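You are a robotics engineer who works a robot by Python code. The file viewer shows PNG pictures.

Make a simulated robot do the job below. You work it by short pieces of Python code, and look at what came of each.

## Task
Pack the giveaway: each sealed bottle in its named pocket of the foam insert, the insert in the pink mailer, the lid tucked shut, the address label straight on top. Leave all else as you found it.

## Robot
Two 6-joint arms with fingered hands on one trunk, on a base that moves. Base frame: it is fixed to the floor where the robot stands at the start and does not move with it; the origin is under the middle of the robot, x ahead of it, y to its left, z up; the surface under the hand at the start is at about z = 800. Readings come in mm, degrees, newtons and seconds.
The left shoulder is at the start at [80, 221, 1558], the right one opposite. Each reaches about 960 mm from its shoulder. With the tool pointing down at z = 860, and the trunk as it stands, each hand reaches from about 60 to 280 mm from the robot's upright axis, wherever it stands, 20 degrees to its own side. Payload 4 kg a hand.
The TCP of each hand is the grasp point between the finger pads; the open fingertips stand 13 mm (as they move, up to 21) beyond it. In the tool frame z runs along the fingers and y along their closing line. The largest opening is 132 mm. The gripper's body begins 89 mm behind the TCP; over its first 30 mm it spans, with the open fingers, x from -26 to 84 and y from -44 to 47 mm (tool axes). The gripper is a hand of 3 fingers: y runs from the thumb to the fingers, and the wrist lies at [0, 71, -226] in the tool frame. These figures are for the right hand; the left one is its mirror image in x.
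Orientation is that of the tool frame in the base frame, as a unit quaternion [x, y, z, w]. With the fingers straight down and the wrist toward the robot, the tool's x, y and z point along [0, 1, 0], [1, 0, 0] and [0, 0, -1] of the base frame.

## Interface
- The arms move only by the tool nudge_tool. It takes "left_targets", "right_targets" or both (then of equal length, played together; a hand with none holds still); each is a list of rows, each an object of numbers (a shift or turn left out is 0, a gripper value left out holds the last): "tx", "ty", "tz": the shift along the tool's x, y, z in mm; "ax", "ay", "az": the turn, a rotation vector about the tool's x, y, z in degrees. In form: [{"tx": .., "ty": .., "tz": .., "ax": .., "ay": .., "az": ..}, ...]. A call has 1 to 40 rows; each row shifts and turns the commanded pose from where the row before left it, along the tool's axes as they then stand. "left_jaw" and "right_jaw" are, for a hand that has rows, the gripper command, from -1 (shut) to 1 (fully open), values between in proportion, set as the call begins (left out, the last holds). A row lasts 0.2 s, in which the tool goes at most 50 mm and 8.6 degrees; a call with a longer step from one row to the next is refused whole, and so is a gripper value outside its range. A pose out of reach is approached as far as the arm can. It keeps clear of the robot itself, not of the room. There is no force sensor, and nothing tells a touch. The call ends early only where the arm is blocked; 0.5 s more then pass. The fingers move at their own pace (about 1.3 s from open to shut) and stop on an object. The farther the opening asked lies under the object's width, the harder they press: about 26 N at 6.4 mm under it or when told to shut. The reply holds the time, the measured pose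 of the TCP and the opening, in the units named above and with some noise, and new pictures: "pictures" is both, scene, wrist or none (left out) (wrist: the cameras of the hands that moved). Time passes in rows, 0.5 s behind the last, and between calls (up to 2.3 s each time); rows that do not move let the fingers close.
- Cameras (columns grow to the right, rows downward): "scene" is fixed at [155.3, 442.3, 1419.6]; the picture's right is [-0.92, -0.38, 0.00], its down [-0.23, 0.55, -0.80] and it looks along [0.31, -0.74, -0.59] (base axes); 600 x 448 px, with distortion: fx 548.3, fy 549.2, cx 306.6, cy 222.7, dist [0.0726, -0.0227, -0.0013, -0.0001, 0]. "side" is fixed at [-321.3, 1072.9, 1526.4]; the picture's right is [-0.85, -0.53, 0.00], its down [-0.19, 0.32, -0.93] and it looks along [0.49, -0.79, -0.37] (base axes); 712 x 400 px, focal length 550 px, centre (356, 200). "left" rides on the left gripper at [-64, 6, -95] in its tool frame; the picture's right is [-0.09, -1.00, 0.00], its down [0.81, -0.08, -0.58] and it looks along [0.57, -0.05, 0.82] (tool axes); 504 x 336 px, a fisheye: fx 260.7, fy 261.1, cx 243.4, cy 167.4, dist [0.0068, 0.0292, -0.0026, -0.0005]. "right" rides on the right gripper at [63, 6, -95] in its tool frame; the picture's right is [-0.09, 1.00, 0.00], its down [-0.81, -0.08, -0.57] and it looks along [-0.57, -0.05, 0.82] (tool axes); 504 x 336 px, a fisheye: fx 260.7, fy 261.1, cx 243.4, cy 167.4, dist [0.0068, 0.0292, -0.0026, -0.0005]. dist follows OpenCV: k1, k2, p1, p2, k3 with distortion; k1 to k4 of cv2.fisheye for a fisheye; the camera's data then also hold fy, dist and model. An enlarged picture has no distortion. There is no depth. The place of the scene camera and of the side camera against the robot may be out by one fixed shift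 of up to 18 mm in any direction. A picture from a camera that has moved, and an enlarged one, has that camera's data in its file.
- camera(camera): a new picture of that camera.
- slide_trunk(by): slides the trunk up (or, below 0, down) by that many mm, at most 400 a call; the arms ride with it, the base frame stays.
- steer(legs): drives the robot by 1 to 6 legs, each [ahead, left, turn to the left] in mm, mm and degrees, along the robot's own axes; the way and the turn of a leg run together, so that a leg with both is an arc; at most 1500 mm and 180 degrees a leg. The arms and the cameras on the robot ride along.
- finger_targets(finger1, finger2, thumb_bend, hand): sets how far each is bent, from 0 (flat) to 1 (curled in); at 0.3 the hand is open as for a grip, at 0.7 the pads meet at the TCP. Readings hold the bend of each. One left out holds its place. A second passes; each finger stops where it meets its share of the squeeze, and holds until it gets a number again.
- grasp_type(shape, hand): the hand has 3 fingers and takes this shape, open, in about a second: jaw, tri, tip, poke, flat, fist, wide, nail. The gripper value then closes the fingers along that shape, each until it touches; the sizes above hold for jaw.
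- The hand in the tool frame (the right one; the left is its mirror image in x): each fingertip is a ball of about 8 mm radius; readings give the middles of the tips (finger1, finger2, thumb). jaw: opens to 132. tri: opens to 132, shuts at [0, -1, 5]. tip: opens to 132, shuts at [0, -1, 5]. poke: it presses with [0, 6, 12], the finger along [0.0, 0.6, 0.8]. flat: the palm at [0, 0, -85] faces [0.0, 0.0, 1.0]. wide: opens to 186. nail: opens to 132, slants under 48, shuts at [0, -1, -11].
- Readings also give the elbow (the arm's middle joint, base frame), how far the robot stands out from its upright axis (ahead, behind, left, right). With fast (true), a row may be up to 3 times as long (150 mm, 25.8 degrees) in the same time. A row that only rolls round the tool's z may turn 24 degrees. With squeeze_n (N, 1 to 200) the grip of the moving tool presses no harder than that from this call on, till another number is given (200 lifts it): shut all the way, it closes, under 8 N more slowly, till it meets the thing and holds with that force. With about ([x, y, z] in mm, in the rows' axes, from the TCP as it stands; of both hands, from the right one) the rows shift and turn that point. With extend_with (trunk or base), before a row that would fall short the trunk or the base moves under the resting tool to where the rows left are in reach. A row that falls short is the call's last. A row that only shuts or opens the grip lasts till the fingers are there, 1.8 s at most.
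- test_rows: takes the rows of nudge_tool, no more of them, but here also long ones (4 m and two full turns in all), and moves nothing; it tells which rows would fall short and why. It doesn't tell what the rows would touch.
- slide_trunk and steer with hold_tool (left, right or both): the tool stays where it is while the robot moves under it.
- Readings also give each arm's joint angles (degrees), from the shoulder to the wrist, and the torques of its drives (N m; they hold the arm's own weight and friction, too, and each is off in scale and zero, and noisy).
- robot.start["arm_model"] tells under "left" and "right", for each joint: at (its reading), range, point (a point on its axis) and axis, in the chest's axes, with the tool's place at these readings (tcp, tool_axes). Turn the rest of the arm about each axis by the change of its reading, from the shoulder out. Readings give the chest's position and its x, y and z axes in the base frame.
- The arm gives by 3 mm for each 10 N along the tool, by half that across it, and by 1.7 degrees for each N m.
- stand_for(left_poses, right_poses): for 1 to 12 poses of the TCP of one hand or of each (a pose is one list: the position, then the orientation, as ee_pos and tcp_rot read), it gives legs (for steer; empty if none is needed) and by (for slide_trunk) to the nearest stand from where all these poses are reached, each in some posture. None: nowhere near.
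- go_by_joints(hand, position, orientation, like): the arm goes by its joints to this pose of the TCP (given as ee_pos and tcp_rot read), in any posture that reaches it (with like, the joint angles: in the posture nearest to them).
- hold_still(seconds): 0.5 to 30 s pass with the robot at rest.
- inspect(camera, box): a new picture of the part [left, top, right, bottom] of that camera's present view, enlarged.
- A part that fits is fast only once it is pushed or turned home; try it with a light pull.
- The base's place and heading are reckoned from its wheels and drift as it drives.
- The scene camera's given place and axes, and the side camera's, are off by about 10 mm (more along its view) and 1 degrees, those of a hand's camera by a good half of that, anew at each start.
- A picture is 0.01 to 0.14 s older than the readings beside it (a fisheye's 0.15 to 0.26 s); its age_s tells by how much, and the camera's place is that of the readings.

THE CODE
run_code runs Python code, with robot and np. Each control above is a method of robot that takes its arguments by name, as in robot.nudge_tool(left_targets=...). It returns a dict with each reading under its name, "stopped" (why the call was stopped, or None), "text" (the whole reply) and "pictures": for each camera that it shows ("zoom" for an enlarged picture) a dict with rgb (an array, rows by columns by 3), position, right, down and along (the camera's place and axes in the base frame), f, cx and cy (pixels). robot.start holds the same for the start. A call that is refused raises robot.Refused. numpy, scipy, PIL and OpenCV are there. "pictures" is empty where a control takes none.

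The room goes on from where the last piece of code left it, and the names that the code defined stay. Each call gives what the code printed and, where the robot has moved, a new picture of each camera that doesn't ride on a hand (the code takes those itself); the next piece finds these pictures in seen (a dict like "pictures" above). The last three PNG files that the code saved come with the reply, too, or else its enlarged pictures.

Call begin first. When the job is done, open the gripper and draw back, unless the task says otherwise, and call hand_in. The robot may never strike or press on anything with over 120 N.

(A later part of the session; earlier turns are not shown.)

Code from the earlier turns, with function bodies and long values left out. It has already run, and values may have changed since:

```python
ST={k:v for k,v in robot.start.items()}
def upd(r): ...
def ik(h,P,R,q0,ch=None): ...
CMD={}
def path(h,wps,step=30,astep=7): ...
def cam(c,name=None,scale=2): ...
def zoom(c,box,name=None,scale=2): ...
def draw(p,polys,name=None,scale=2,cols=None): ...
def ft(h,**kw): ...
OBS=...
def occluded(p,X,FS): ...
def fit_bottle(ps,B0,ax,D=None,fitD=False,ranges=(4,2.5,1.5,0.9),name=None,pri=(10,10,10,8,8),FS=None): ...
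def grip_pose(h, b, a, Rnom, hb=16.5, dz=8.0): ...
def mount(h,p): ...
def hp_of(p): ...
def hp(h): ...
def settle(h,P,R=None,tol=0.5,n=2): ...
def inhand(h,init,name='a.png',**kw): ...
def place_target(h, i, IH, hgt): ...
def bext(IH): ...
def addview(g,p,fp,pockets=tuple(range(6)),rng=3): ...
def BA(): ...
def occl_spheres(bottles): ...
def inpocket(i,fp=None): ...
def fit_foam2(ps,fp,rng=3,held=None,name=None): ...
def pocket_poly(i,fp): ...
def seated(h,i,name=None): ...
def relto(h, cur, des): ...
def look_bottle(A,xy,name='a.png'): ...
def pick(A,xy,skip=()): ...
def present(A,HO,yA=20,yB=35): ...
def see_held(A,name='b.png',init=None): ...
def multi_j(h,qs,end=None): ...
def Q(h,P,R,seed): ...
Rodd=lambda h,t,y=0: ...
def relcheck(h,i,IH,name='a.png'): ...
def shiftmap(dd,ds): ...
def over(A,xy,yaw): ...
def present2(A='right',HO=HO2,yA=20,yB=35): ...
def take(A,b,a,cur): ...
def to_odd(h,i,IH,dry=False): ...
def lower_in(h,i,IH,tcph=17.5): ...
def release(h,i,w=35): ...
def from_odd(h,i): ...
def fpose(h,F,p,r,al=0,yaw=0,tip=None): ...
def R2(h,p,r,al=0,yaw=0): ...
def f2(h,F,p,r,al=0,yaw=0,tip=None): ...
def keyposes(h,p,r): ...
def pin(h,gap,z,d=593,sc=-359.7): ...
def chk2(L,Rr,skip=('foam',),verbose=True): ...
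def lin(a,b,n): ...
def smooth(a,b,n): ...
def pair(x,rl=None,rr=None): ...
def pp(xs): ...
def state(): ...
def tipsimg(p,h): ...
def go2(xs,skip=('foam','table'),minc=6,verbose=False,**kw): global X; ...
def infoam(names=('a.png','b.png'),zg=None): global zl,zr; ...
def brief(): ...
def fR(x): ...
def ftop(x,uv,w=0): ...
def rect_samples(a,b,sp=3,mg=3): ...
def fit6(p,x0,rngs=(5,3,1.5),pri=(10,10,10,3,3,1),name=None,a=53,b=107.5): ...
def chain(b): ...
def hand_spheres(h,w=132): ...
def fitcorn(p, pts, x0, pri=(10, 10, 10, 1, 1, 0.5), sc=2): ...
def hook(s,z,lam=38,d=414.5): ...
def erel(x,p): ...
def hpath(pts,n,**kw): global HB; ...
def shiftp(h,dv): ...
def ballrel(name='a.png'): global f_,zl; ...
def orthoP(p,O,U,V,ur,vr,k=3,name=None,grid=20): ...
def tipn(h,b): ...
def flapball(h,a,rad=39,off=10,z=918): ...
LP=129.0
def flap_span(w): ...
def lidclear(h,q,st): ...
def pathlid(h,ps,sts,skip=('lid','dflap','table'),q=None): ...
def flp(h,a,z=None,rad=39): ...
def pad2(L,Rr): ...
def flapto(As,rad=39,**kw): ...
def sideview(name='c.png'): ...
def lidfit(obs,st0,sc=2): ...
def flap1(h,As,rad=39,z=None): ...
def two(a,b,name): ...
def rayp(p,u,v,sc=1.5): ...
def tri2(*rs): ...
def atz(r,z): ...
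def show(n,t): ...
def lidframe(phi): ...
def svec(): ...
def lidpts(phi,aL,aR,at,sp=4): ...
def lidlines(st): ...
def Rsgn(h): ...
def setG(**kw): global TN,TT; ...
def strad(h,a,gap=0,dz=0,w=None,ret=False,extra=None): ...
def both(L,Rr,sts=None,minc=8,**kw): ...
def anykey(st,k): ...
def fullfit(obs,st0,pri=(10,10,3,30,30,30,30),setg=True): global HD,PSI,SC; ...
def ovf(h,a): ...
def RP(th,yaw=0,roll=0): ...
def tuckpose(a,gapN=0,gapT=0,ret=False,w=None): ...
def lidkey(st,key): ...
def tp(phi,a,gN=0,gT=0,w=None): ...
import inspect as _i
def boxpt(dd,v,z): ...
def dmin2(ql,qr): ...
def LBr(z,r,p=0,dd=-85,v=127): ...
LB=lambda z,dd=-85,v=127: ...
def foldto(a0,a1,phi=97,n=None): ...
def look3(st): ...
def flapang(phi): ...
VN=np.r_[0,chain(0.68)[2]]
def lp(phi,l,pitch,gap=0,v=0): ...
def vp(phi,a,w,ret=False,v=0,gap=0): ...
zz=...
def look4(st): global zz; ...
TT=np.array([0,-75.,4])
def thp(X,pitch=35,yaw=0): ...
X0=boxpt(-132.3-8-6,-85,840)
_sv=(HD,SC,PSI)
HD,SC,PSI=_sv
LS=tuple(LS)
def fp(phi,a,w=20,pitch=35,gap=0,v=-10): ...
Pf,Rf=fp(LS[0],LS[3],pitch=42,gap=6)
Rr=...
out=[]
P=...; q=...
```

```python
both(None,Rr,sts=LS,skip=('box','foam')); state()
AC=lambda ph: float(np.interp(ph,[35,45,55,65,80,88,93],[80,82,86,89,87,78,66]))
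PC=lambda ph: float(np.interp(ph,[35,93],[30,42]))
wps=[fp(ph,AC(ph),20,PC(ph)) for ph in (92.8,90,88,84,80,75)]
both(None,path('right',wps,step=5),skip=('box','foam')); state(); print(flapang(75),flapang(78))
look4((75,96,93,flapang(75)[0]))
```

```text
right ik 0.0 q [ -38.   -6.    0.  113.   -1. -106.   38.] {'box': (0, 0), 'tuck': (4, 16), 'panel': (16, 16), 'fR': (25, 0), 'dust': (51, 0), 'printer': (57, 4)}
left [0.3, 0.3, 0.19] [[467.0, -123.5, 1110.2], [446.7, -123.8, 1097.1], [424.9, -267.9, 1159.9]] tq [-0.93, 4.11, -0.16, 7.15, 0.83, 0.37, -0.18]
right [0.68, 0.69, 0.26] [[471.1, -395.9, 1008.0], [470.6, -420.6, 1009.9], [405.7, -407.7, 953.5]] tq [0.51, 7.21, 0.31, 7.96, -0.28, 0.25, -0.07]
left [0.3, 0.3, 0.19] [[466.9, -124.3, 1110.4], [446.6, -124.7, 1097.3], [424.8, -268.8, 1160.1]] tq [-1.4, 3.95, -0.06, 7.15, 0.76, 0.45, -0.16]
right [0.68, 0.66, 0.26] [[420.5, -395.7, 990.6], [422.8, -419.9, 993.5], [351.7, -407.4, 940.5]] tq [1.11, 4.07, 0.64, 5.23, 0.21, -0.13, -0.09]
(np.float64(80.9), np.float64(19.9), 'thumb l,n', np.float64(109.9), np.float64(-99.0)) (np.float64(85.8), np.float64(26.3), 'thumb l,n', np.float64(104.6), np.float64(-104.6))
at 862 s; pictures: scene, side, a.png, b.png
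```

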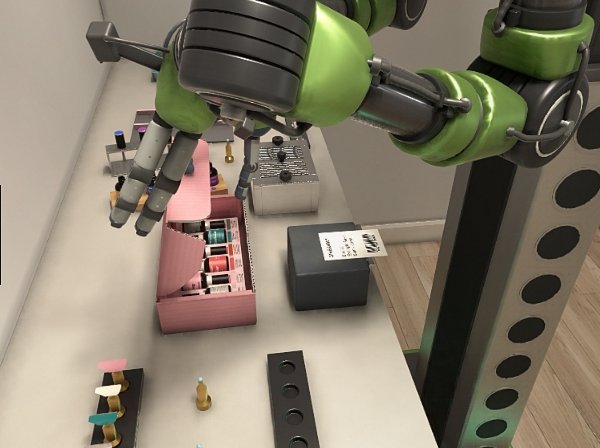

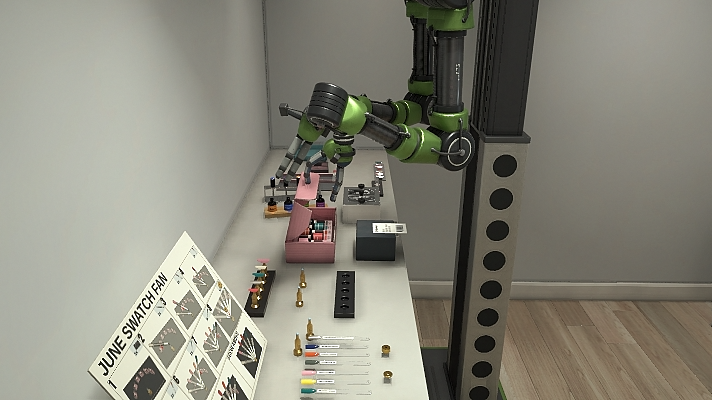

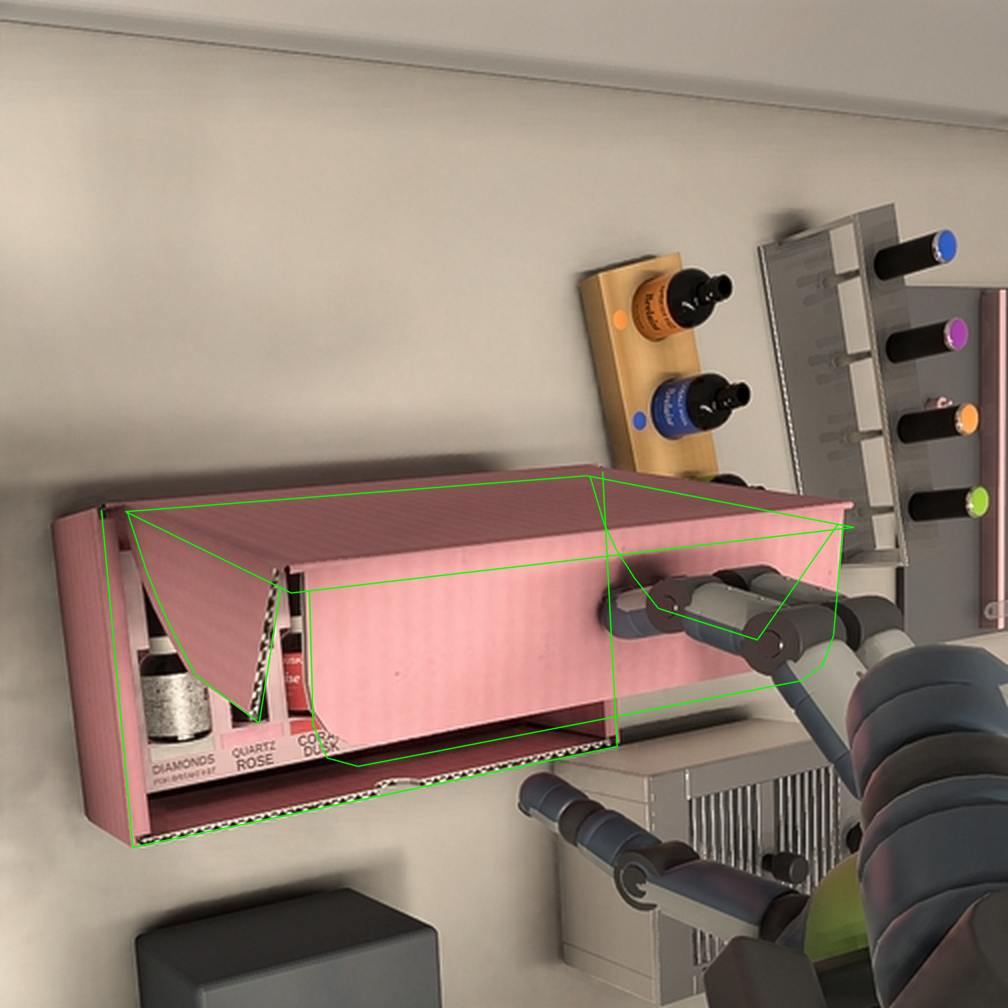

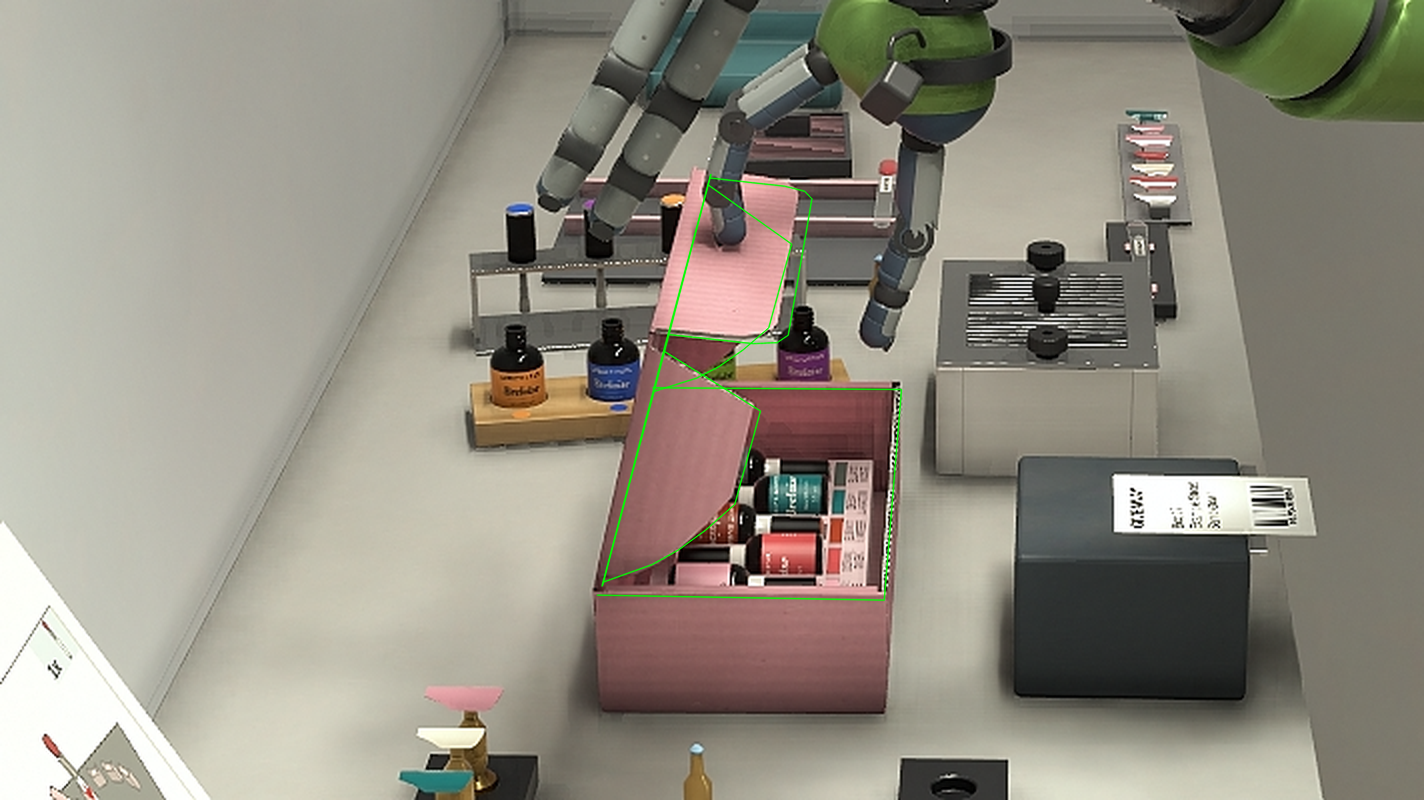

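```python
wps=[fp(ph,AC(ph),20,PC(ph)) for ph in (70,65,60,55)]
both(None,path('right',wps,step=5),skip=('box','foam')); state(); print(flapang(55),flapang(58))
look4((57,96,93,flapang(57)[0]))
```

```text
left [0.3, 0.3, 0.19] [[467.1, -124.4, 1110.4], [446.8, -124.8, 1097.3], [425.0, -268.9, 1160.1]] tq [-1.14, 4.79, 0.29, 6.9, 0.78, 0.4, -0.14]
right [0.66, 0.68, 0.26] [[381.0, -397.6, 965.2], [378.3, -420.5, 966.8], [306.9, -408.5, 918.7]] tq [1.64, 4.84, 0.17, 5.83, -0.06, 0.16, -0.18]
(np.float64(79.5), np.float64(20.1), 'thumb l,n', np.float64(145.0), np.float64(-104.7)) (np.float64(84.8), np.float64(26.4), 'thumb l,n', np.float64(139.3), np.float64(-112.2))
at 865 s; pictures: scene, side, a.png, b.png
```

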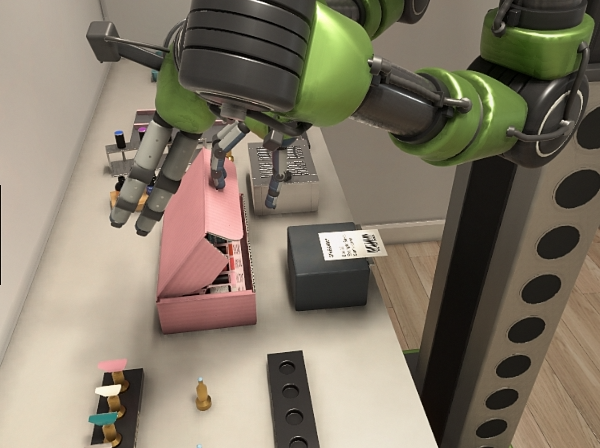

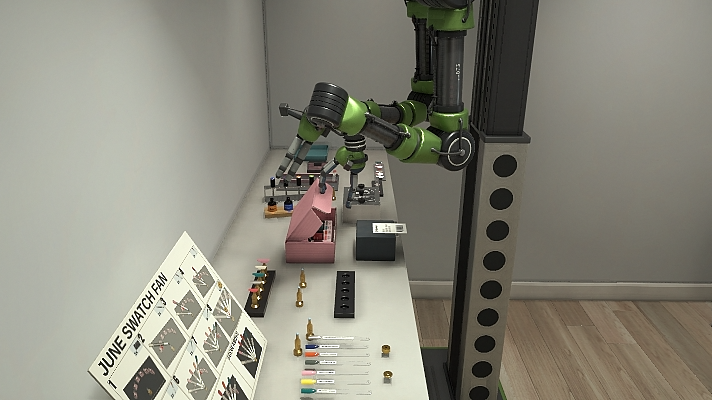

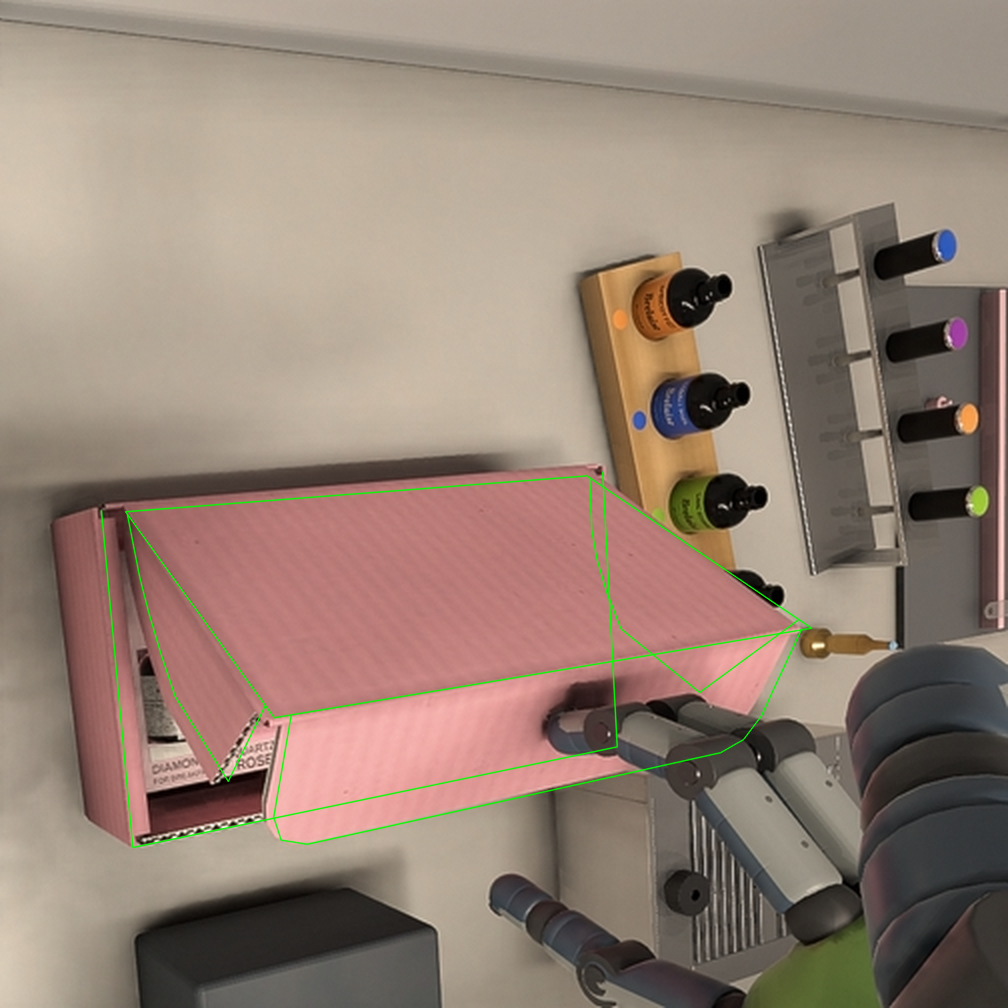

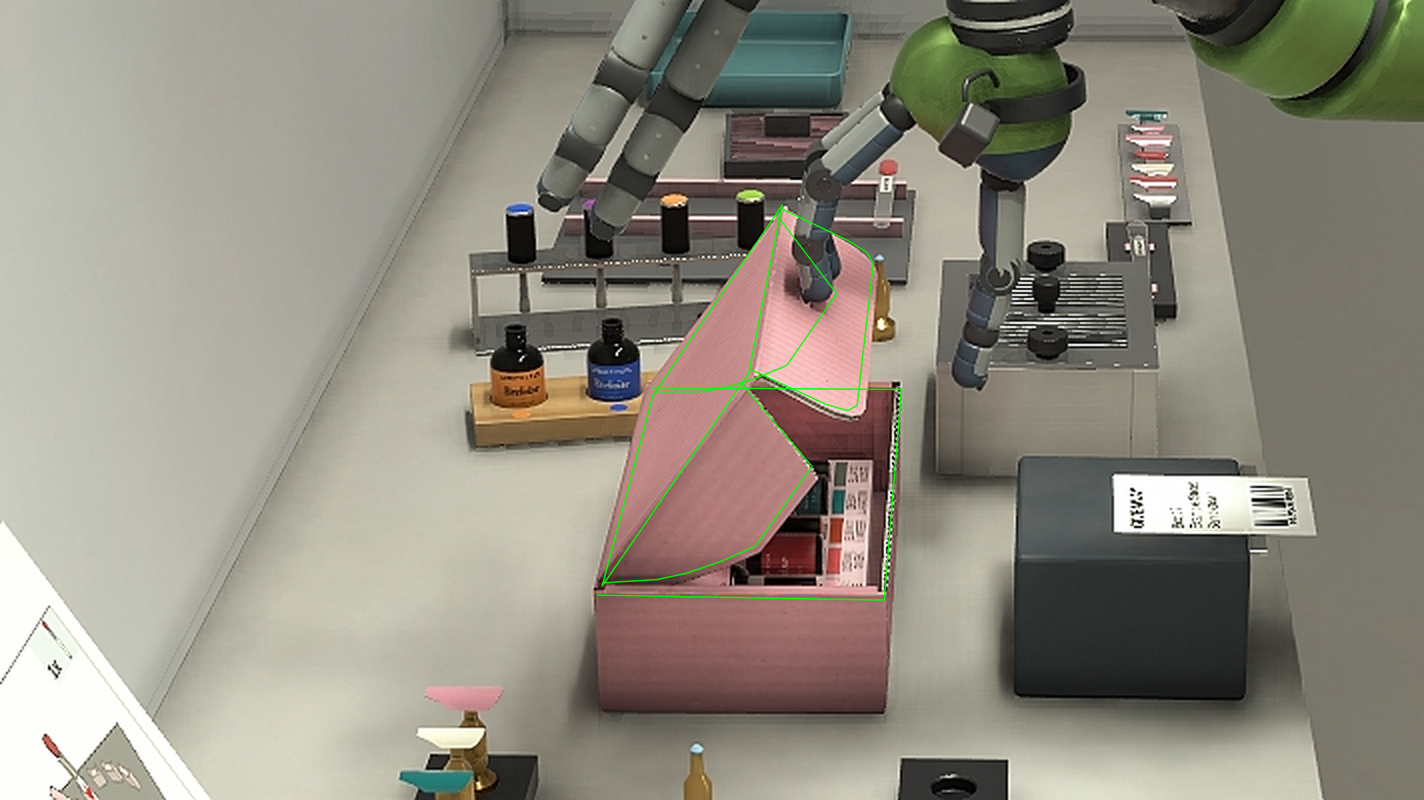

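```python
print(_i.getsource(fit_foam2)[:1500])
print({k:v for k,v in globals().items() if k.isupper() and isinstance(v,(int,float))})
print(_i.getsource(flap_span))
z2=zoom('left',[215,150,285,222],'a.png')
LS=tuple(fullfit([(zz,'nubL',(261,719),2),(zz,'nubR',(799,627),2),(zz,'FL',(135,846),2),(zz,'BL',(99,509),2),(zz,'ftopL',(215,783),2),(zz,'tedgeL',(300,843),2)],(56,96,93,83),pri=(3,3,2,30,30,3,30),setg=False))
```

```text
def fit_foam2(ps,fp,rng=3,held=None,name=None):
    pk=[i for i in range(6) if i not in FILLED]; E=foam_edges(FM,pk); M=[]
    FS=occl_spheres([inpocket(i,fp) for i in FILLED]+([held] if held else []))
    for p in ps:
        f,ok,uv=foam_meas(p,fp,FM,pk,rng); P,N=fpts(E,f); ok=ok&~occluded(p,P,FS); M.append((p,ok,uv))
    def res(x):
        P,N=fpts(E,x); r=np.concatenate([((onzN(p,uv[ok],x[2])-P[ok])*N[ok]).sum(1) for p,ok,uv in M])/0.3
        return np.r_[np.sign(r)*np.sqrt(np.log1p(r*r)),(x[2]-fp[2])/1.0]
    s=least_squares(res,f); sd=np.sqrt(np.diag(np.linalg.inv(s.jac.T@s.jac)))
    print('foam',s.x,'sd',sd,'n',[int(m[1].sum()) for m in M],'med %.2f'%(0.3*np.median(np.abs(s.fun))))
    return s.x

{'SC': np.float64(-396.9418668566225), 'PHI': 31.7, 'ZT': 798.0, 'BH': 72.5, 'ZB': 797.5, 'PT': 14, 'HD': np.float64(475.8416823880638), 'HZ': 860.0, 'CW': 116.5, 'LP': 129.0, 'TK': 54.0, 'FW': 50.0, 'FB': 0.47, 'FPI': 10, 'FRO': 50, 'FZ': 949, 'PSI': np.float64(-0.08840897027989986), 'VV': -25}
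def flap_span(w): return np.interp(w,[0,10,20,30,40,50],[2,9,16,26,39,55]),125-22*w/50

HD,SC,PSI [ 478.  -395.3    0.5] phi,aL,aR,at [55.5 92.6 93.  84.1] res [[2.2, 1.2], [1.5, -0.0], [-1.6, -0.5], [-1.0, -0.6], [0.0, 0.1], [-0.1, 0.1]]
at 865 s; pictures: a.png
```

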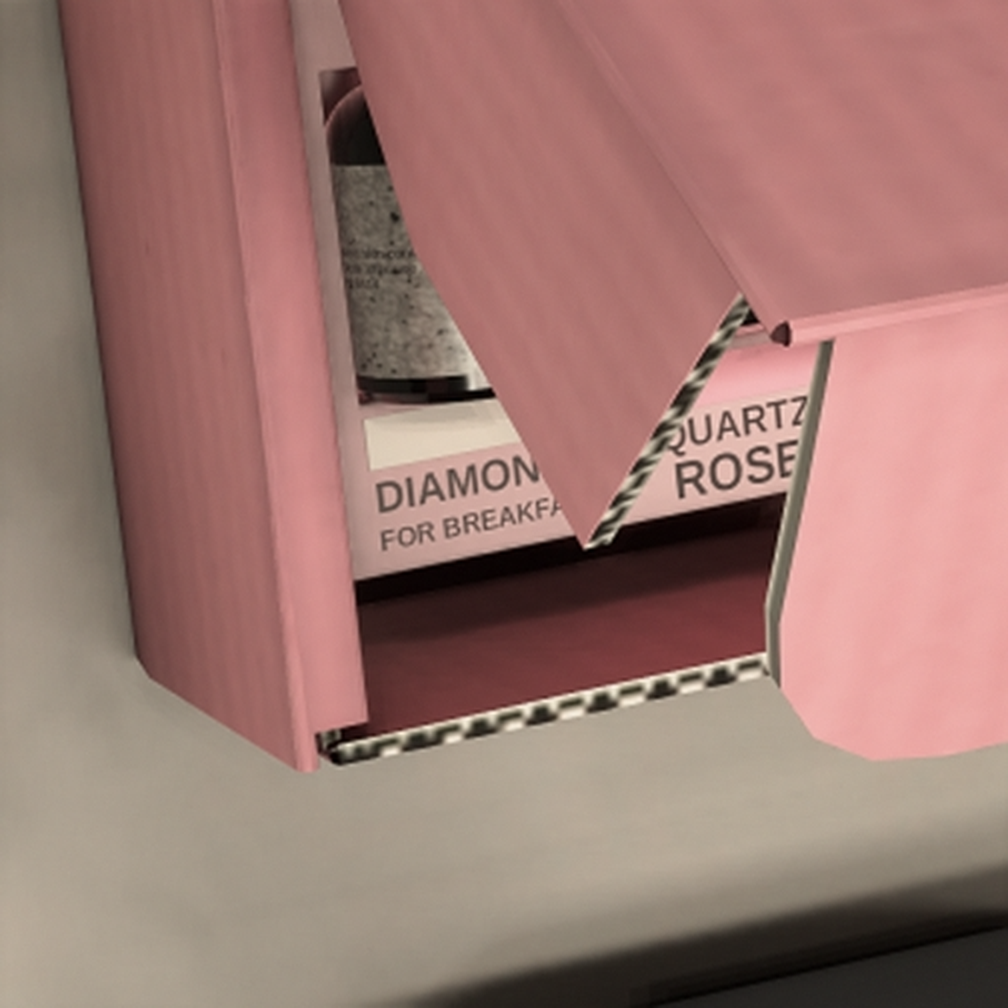

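```python
ft('right',thumb_bend=0.47)
wps=[fp(50,84,21,34),fp(46,83,21,35),fp(42,82,21,37)]
both(None,path('right',wps,step=4),sts=(42,93,93,82),skip=('box','foam')); state(); print(flapang(42),flapang(45))
look4((43,93,93,flapang(43)[0]))
```

```text
{'thumb_bend': 0.47} [0.67, 0.68, 0.47] [[11.3, 12.0, 7.2], [-11.3, 11.4, 4.1], [0.7, -46.4, 4.4]]
right ik 0.0 q [-51. -17.   0. 112.   3. -97.  51.] {'tuck': (0, 9), 'panel': (4, 4), 'printer': (13, 9), 'box': (41, 9), 'fR': (86, 2), 'fL': (105, 9)}
left [0.3, 0.3, 0.19] [[467.2, -124.4, 1110.4], [446.8, -124.7, 1097.3], [425.1, -268.8, 1160.1]] tq [-1.27, 4.17, -0.3, 6.97, 0.78, 0.39, -0.12]
right [0.69, 0.68, 0.47] [[353.7, -395.2, 937.8], [355.2, -418.9, 943.1], [309.4, -406.8, 907.9]] tq [1.29, 3.26, 0.23, 6.42, -0.24, 0.04, -0.06]
(np.float64(76.2), np.float64(24.4), 'thumb l,n', np.float64(155.7), np.float64(-75.7)) (np.float64(81.9), np.float64(30.6), 'thumb l,n', np.float64(151.6), np.float64(-83.8))
at 870 s; pictures: scene, side, a.png, b.png
```

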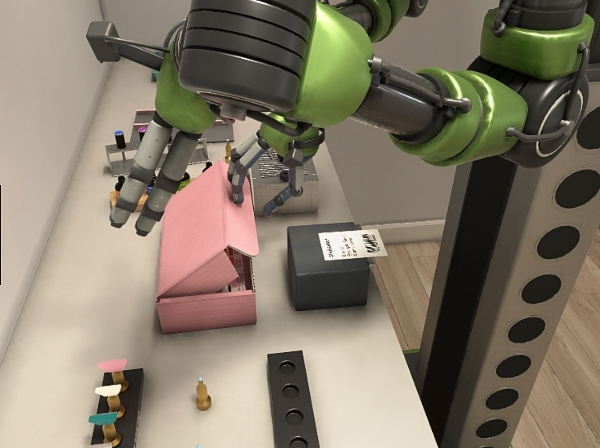

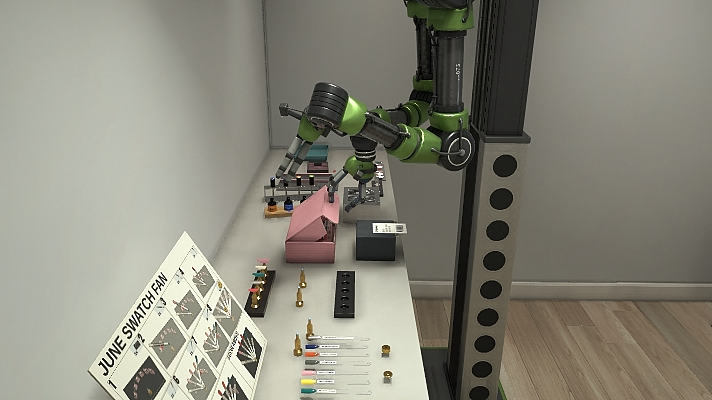

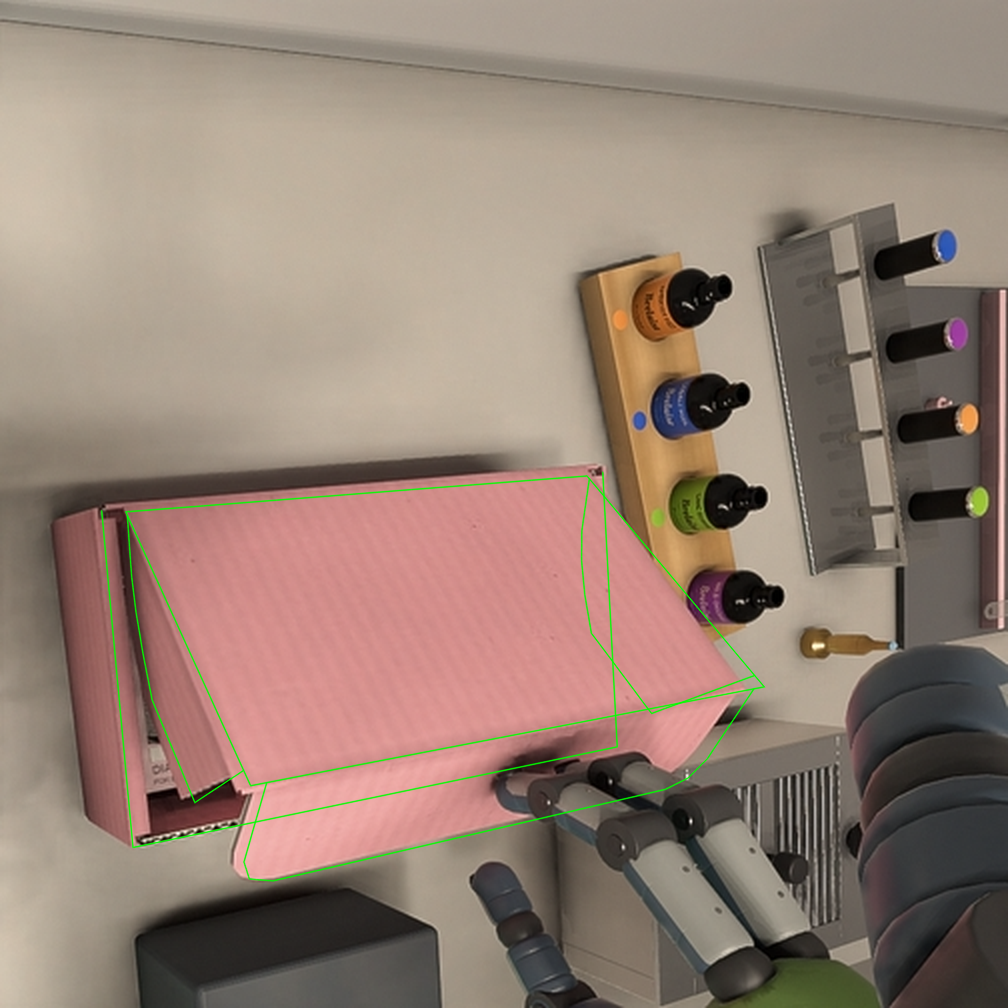

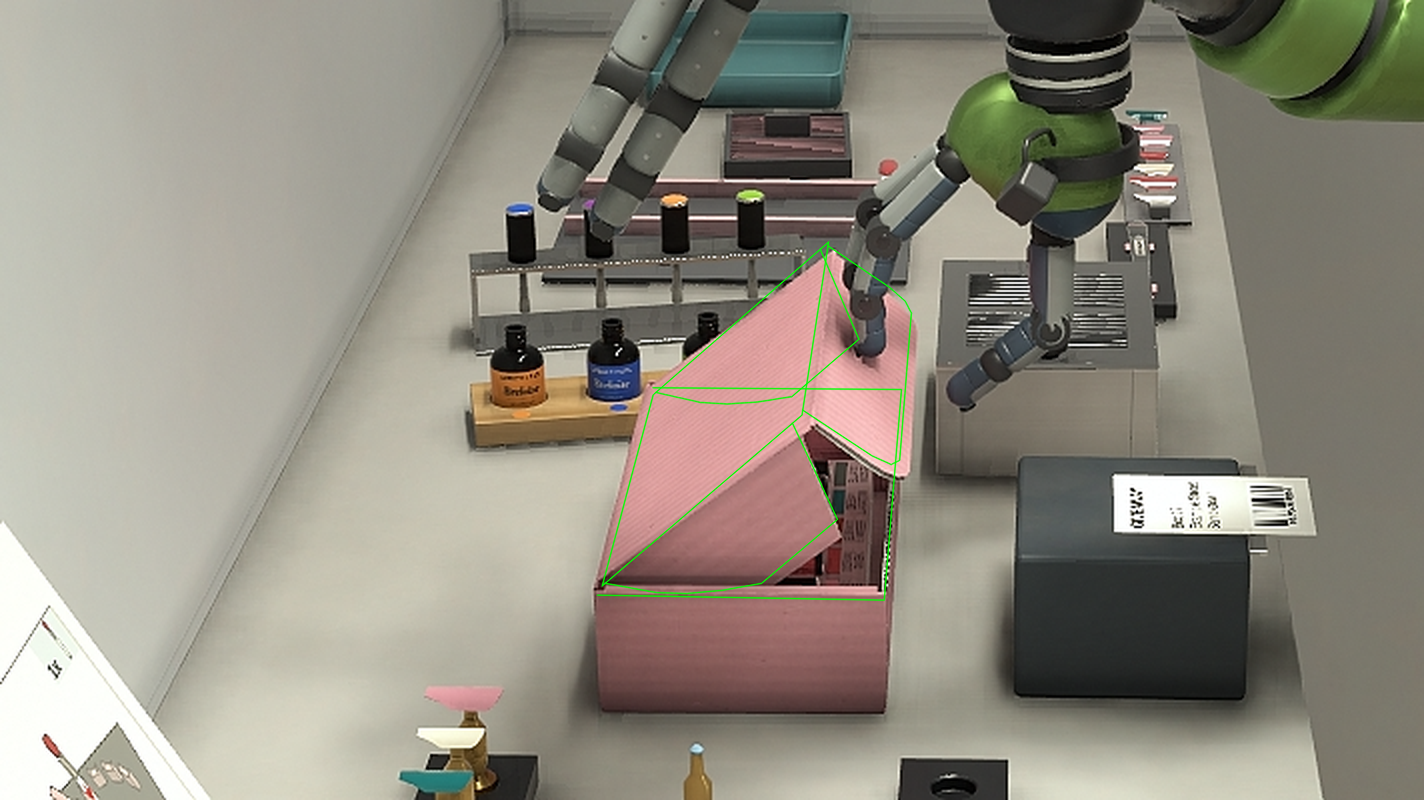

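```python
wps=[fp(46,80,21,36),fp(52,76,21,35),fp(58,70,21,35),fp(64,66,21,36,gap=2),fp(72,66,21,38,gap=12)]
both(None,path('right',wps,step=5),skip=('box','foam')); state()
look4((62,93,93,66))
```

```text
left [0.3, 0.3, 0.19] [[467.4, -123.4, 1110.2], [447.1, -123.7, 1097.1], [425.3, -267.8, 1159.9]] tq [-1.11, 4.25, 0.2, 7.12, 0.74, 0.41, -0.13]
right [0.7, 0.68, 0.47] [[413.9, -395.9, 1000.6], [416.0, -419.0, 1006.6], [370.7, -406.7, 970.8]] tq [0.7, 5.62, 0.24, 7.66, -0.23, 0.26, -0.12]
at 875 s; pictures: scene, side, a.png, b.png
```

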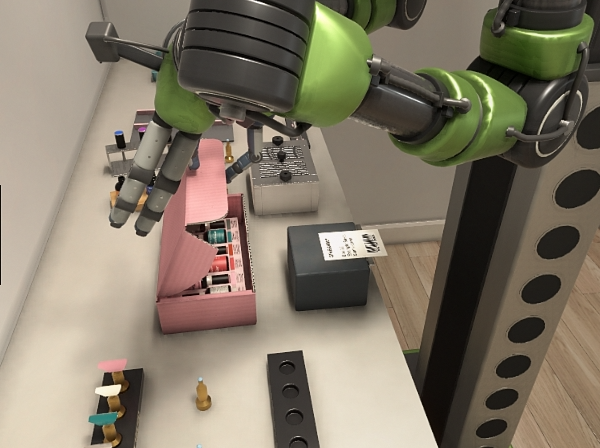

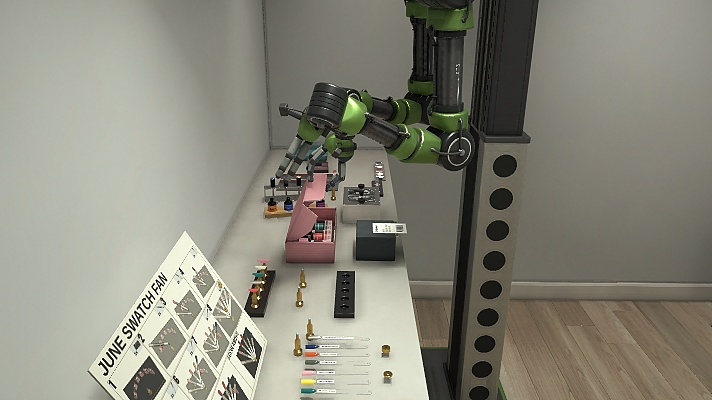

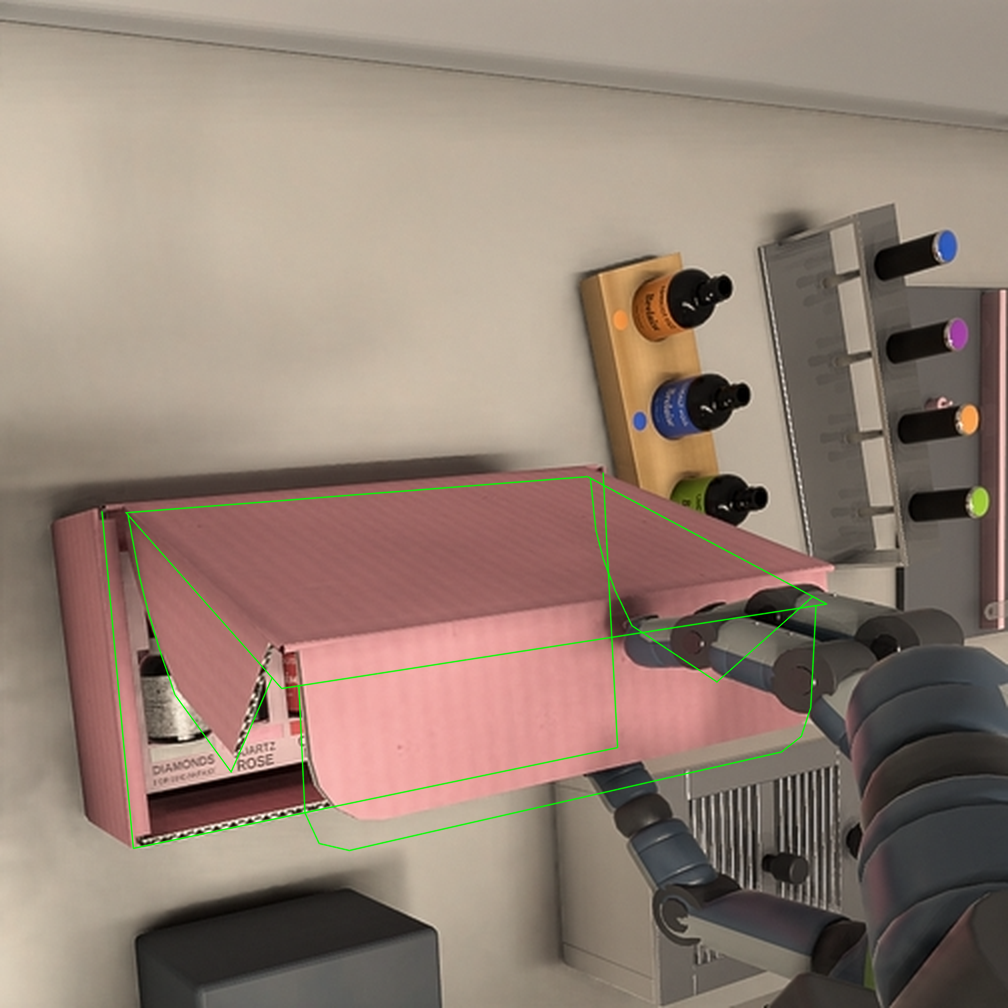

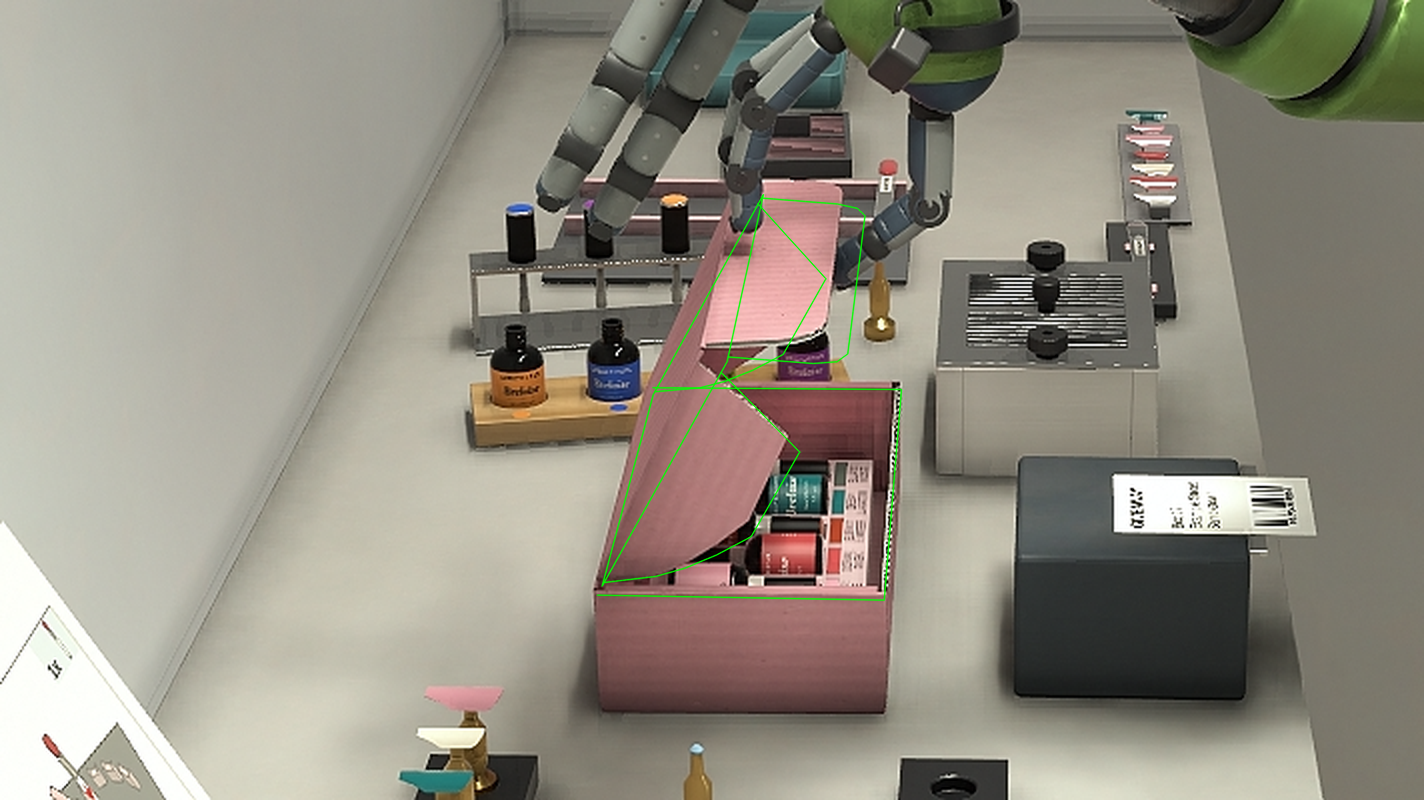

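```python
LS=tuple(fullfit([(zz,'nubL',(279,647),2),(zz,'nubR',(832,567),2),(zz,'FL',(135,846),2),(zz,'BL',(99,509),2),(zz,'ftopL',(238,759),2),(zz,'tedgeL',(358,819),2)],(67,93,93,66),pri=(3,3,2,30,30,3,30)))
print('printer corners',[np.round(atz(zz,u,v,880,2)) if False else None for u,v in ((350,890),)])
for u,v in ((350,890),(438,935),(137,945)):
    c,d=rayp(zz,u,v,2); print(np.round(c+d*(880-c[2])/d[2]),np.round(c+d*(800-c[2])/d[2]))
VV=-40
P,R=CMD['right']
both(None,path('right',[(P+np.array([-3,0,10]),R)],step=5),skip=('box','foam'))
ft('right',finger1=0.68,finger2=0.68,thumb_bend=0.26)
P1,R1=lp(LS[0],123,34,7,VV)
Rr=path('right',[(P1+np.array([-8,0,25]),R1),(P1+np.array([2,0,12]),R1),(P1,R1)],step=12)
q=np.array(ST['right_joint angles'],float); out=[]
for P,R in Rr:
    q,e=ik('right',P,R,q); out.append((round(e),round(min(lidclear('right',q,LS).values()))))
print(out)
assert min(o[1] for o in out)>=3
both(None,Rr,skip=('box','foam'))
wps=[lp(ph,l,pc,0,VV) for ph,l,pc in ((LS[0],123,34),(62,121.5,32),(56,120,30),(50,119,28),(45,118.5,27))]
both(None,path('right',wps,step=5),sts=(45,93,93,66),skip=('box','foam')); state()
look4((45,93,93,66))
```

```text
HD,SC,PSI [ 477.8 -395.5    0.6] phi,aL,aR,at [67.2 92.5 93.  69. ] res [[1.3, 1.2], [1.3, -0.1], [-0.9, 0.3], [-0.5, 0.2], [-0.4, -1.5], [-0.0, 0.0]]
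printer corners [None]
[ 313. -355.  880.] [ 281. -403.  800.]
[ 283. -397.  880.] [ 244. -455.  800.]
[ 312. -259.  880.] [ 279. -286.  800.]
{'finger1': 0.68, 'finger2': 0.68, 'thumb_bend': 0.26} [0.68, 0.68, 0.31] [[11.5, 12.1, 5.7], [-11.7, 11.7, 5.3], [0.4, -77.5, 3.2]]
[(0, 15), (0, 11), (0, 7), (0, 2), (0, 1), (0, -2), (0, 1), (0, 3)]
Traceback (most recent call last):
  File "code202", line 15, in <module>
    assert min(o[1] for o in out)>=3
           ^^^^^^^^^^^^^^^^^^^^^^^^^
AssertionError
at 878 s; pictures: scene, side
```

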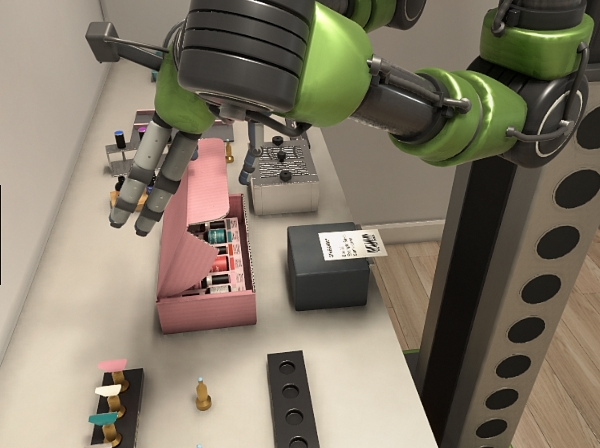

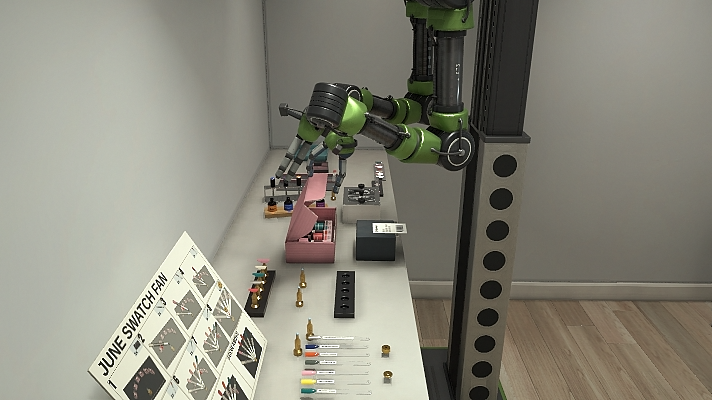

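```python
OBS['printer']=((150,290),(-406,-282),(798.0,883))
ft('right',thumb_bend=0.23); upd(robot.hold_still(seconds=0.5)); print(ST['right_bend'],ST['right_fingertips'])
P1,R1=lp(LS[0],123,32,6,VV)
Rr=path('right',[(P1+np.array([-8,0,25]),R1),(P1+np.array([0,0,12]),R1),(P1,R1)],step=12)
q=np.array(ST['right_joint angles'],float); out=[]
for P,R in Rr:
    q,e=ik('right',P,R,q); out.append((round(e),round(min(lidclear('right',q,LS).values()))))
print(out)
assert min(o[1] for o in out)>=3
both(None,Rr,skip=('box','foam'))
wps=[lp(ph,l,pc,0,VV) for ph,l,pc in ((LS[0],123,32),(62,121.5,31),(56,120,30),(50,119,28),(45,118.5,27))]
both(None,path('right',wps,step=5),sts=(45,93,93,66),skip=('box','foam')); state()
look4((45,93,93,66))
```

```text
{'thumb_bend': 0.23} [0.68, 0.68, 0.23] [[11.5, 12.1, 5.7], [-11.7, 11.7, 5.3], [0.1, -82.4, 0.8]]
[0.68, 0.68, 0.23] [[11.5, 12.1, 5.7], [-11.7, 11.7, 5.3], [0.1, -82.4, 0.8]]
[(0, 25), (0, 22), (0, 19), (1, 17), (0, 13), (0, 11), (0, 6)]
right ik 0.0 q [ -35.  -11.    0.  111.    8. -111.   37.] {'tuck': (-6, 0), 'panel': (0, 13), 'printer': (36, 13), 'box': (52, 13), 'fR': (55, 13), 'dust': (97, 13)}
left [0.3, 0.3, 0.19] [[467.5, -123.4, 1110.2], [447.2, -123.8, 1097.1], [425.4, -267.8, 1159.9]] tq [-1.16, 4.21, 0.15, 7.08, 0.76, 0.44, -0.08]
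right [0.68, 0.68, 0.23] [[401.4, -425.1, 951.0], [401.5, -449.2, 950.6], [316.0, -437.7, 912.1]] tq [0.89, 5.45, 0.16, 6.91, 0.04, -0.14, -0.08]
at 886 s; pictures: scene, side, a.png, b.png
```

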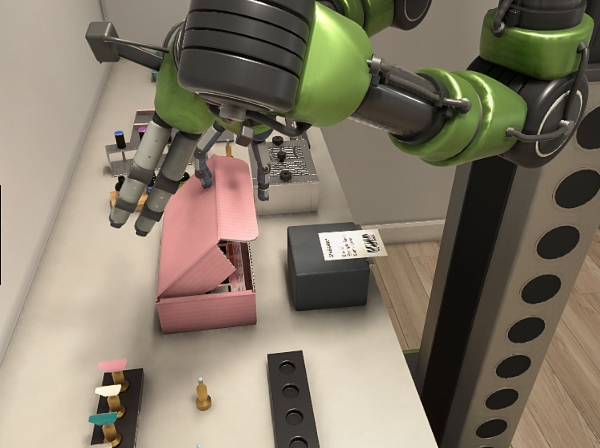

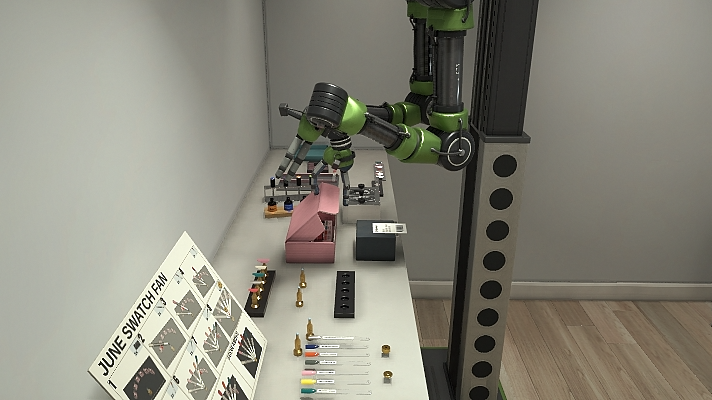

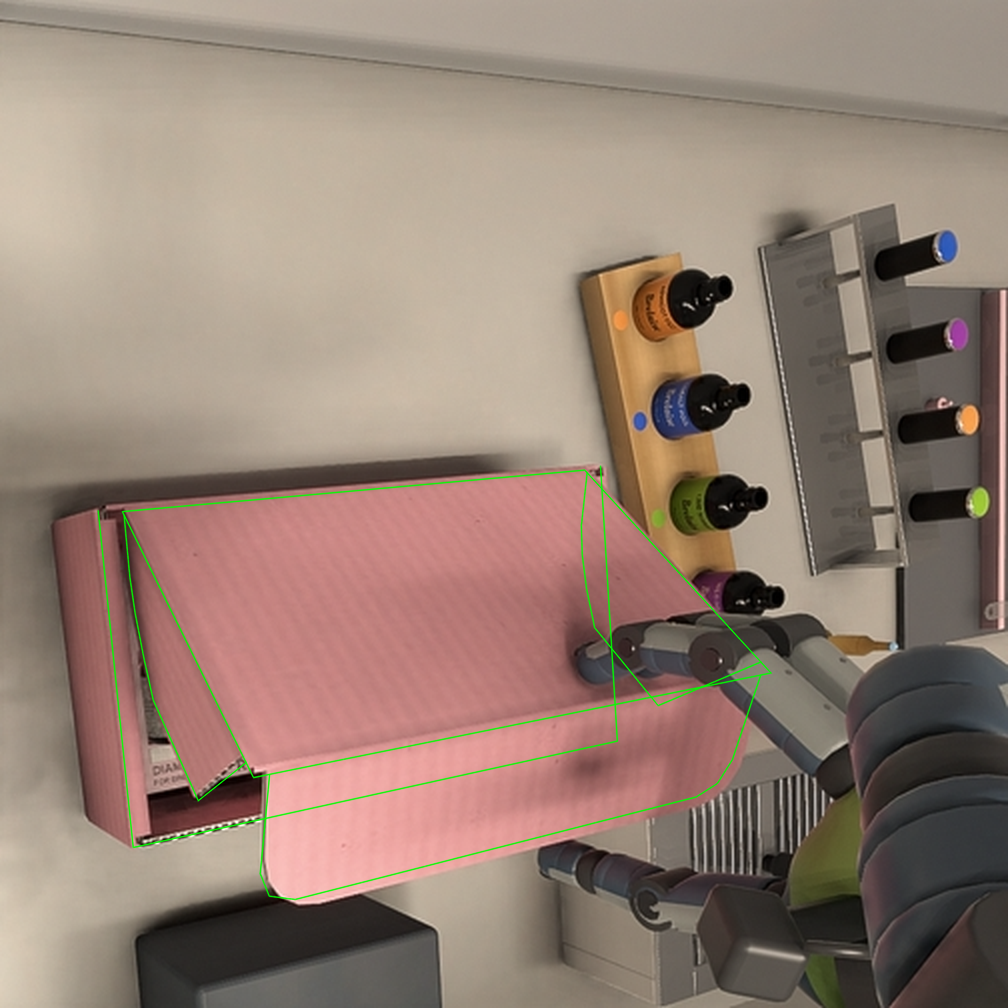

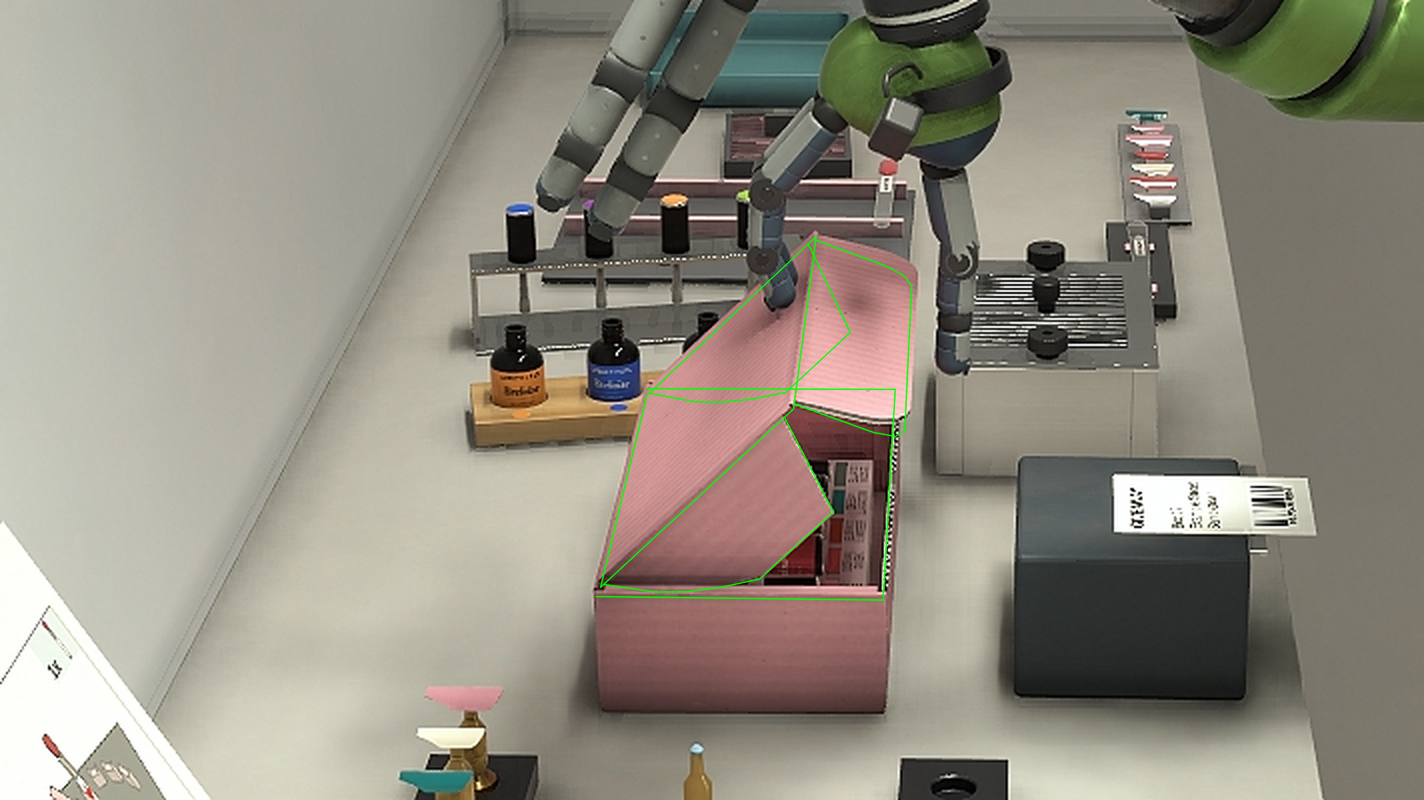

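```python
wps=[lp(ph,l,pc,0,VV) for ph,l,pc in ((40,118.3,26),(34,118.1,25),(28,118,24),(23,118,22.5))]
both(None,path('right',wps,step=5),sts=(23,93,93,62),skip=('box','foam')); state()
look4((23,93,93,62))
pr=cam('right'); draw(pr,lidlines((23,93,93,62))+[[anykey(LS,k) for k in ('BL','FL','FR','BR')]],'c.png')
```

```text
right ik 0.0 q [ -36.  -12.    0.  106.   11. -109.   38.] {'panel': (0, 11), 'tuck': (5, 11), 'printer': (23, 11), 'box': (45, 11), 'fR': (55, 11), 'dust': (93, 11)}
left [0.3, 0.3, 0.19] [[467.6, -123.5, 1110.1], [447.3, -123.8, 1097.0], [425.5, -267.9, 1159.8]] tq [-1.25, 4.49, 0.43, 6.88, 0.76, 0.44, -0.13]
right [0.68, 0.67, 0.23] [[373.4, -424.8, 914.9], [373.3, -449.0, 915.0], [284.4, -437.4, 882.8]] tq [0.53, 4.76, 0.38, 6.48, 0.18, -0.3, -0.12]
at 889 s; pictures: scene, side, a.png, b.png, c.png
```

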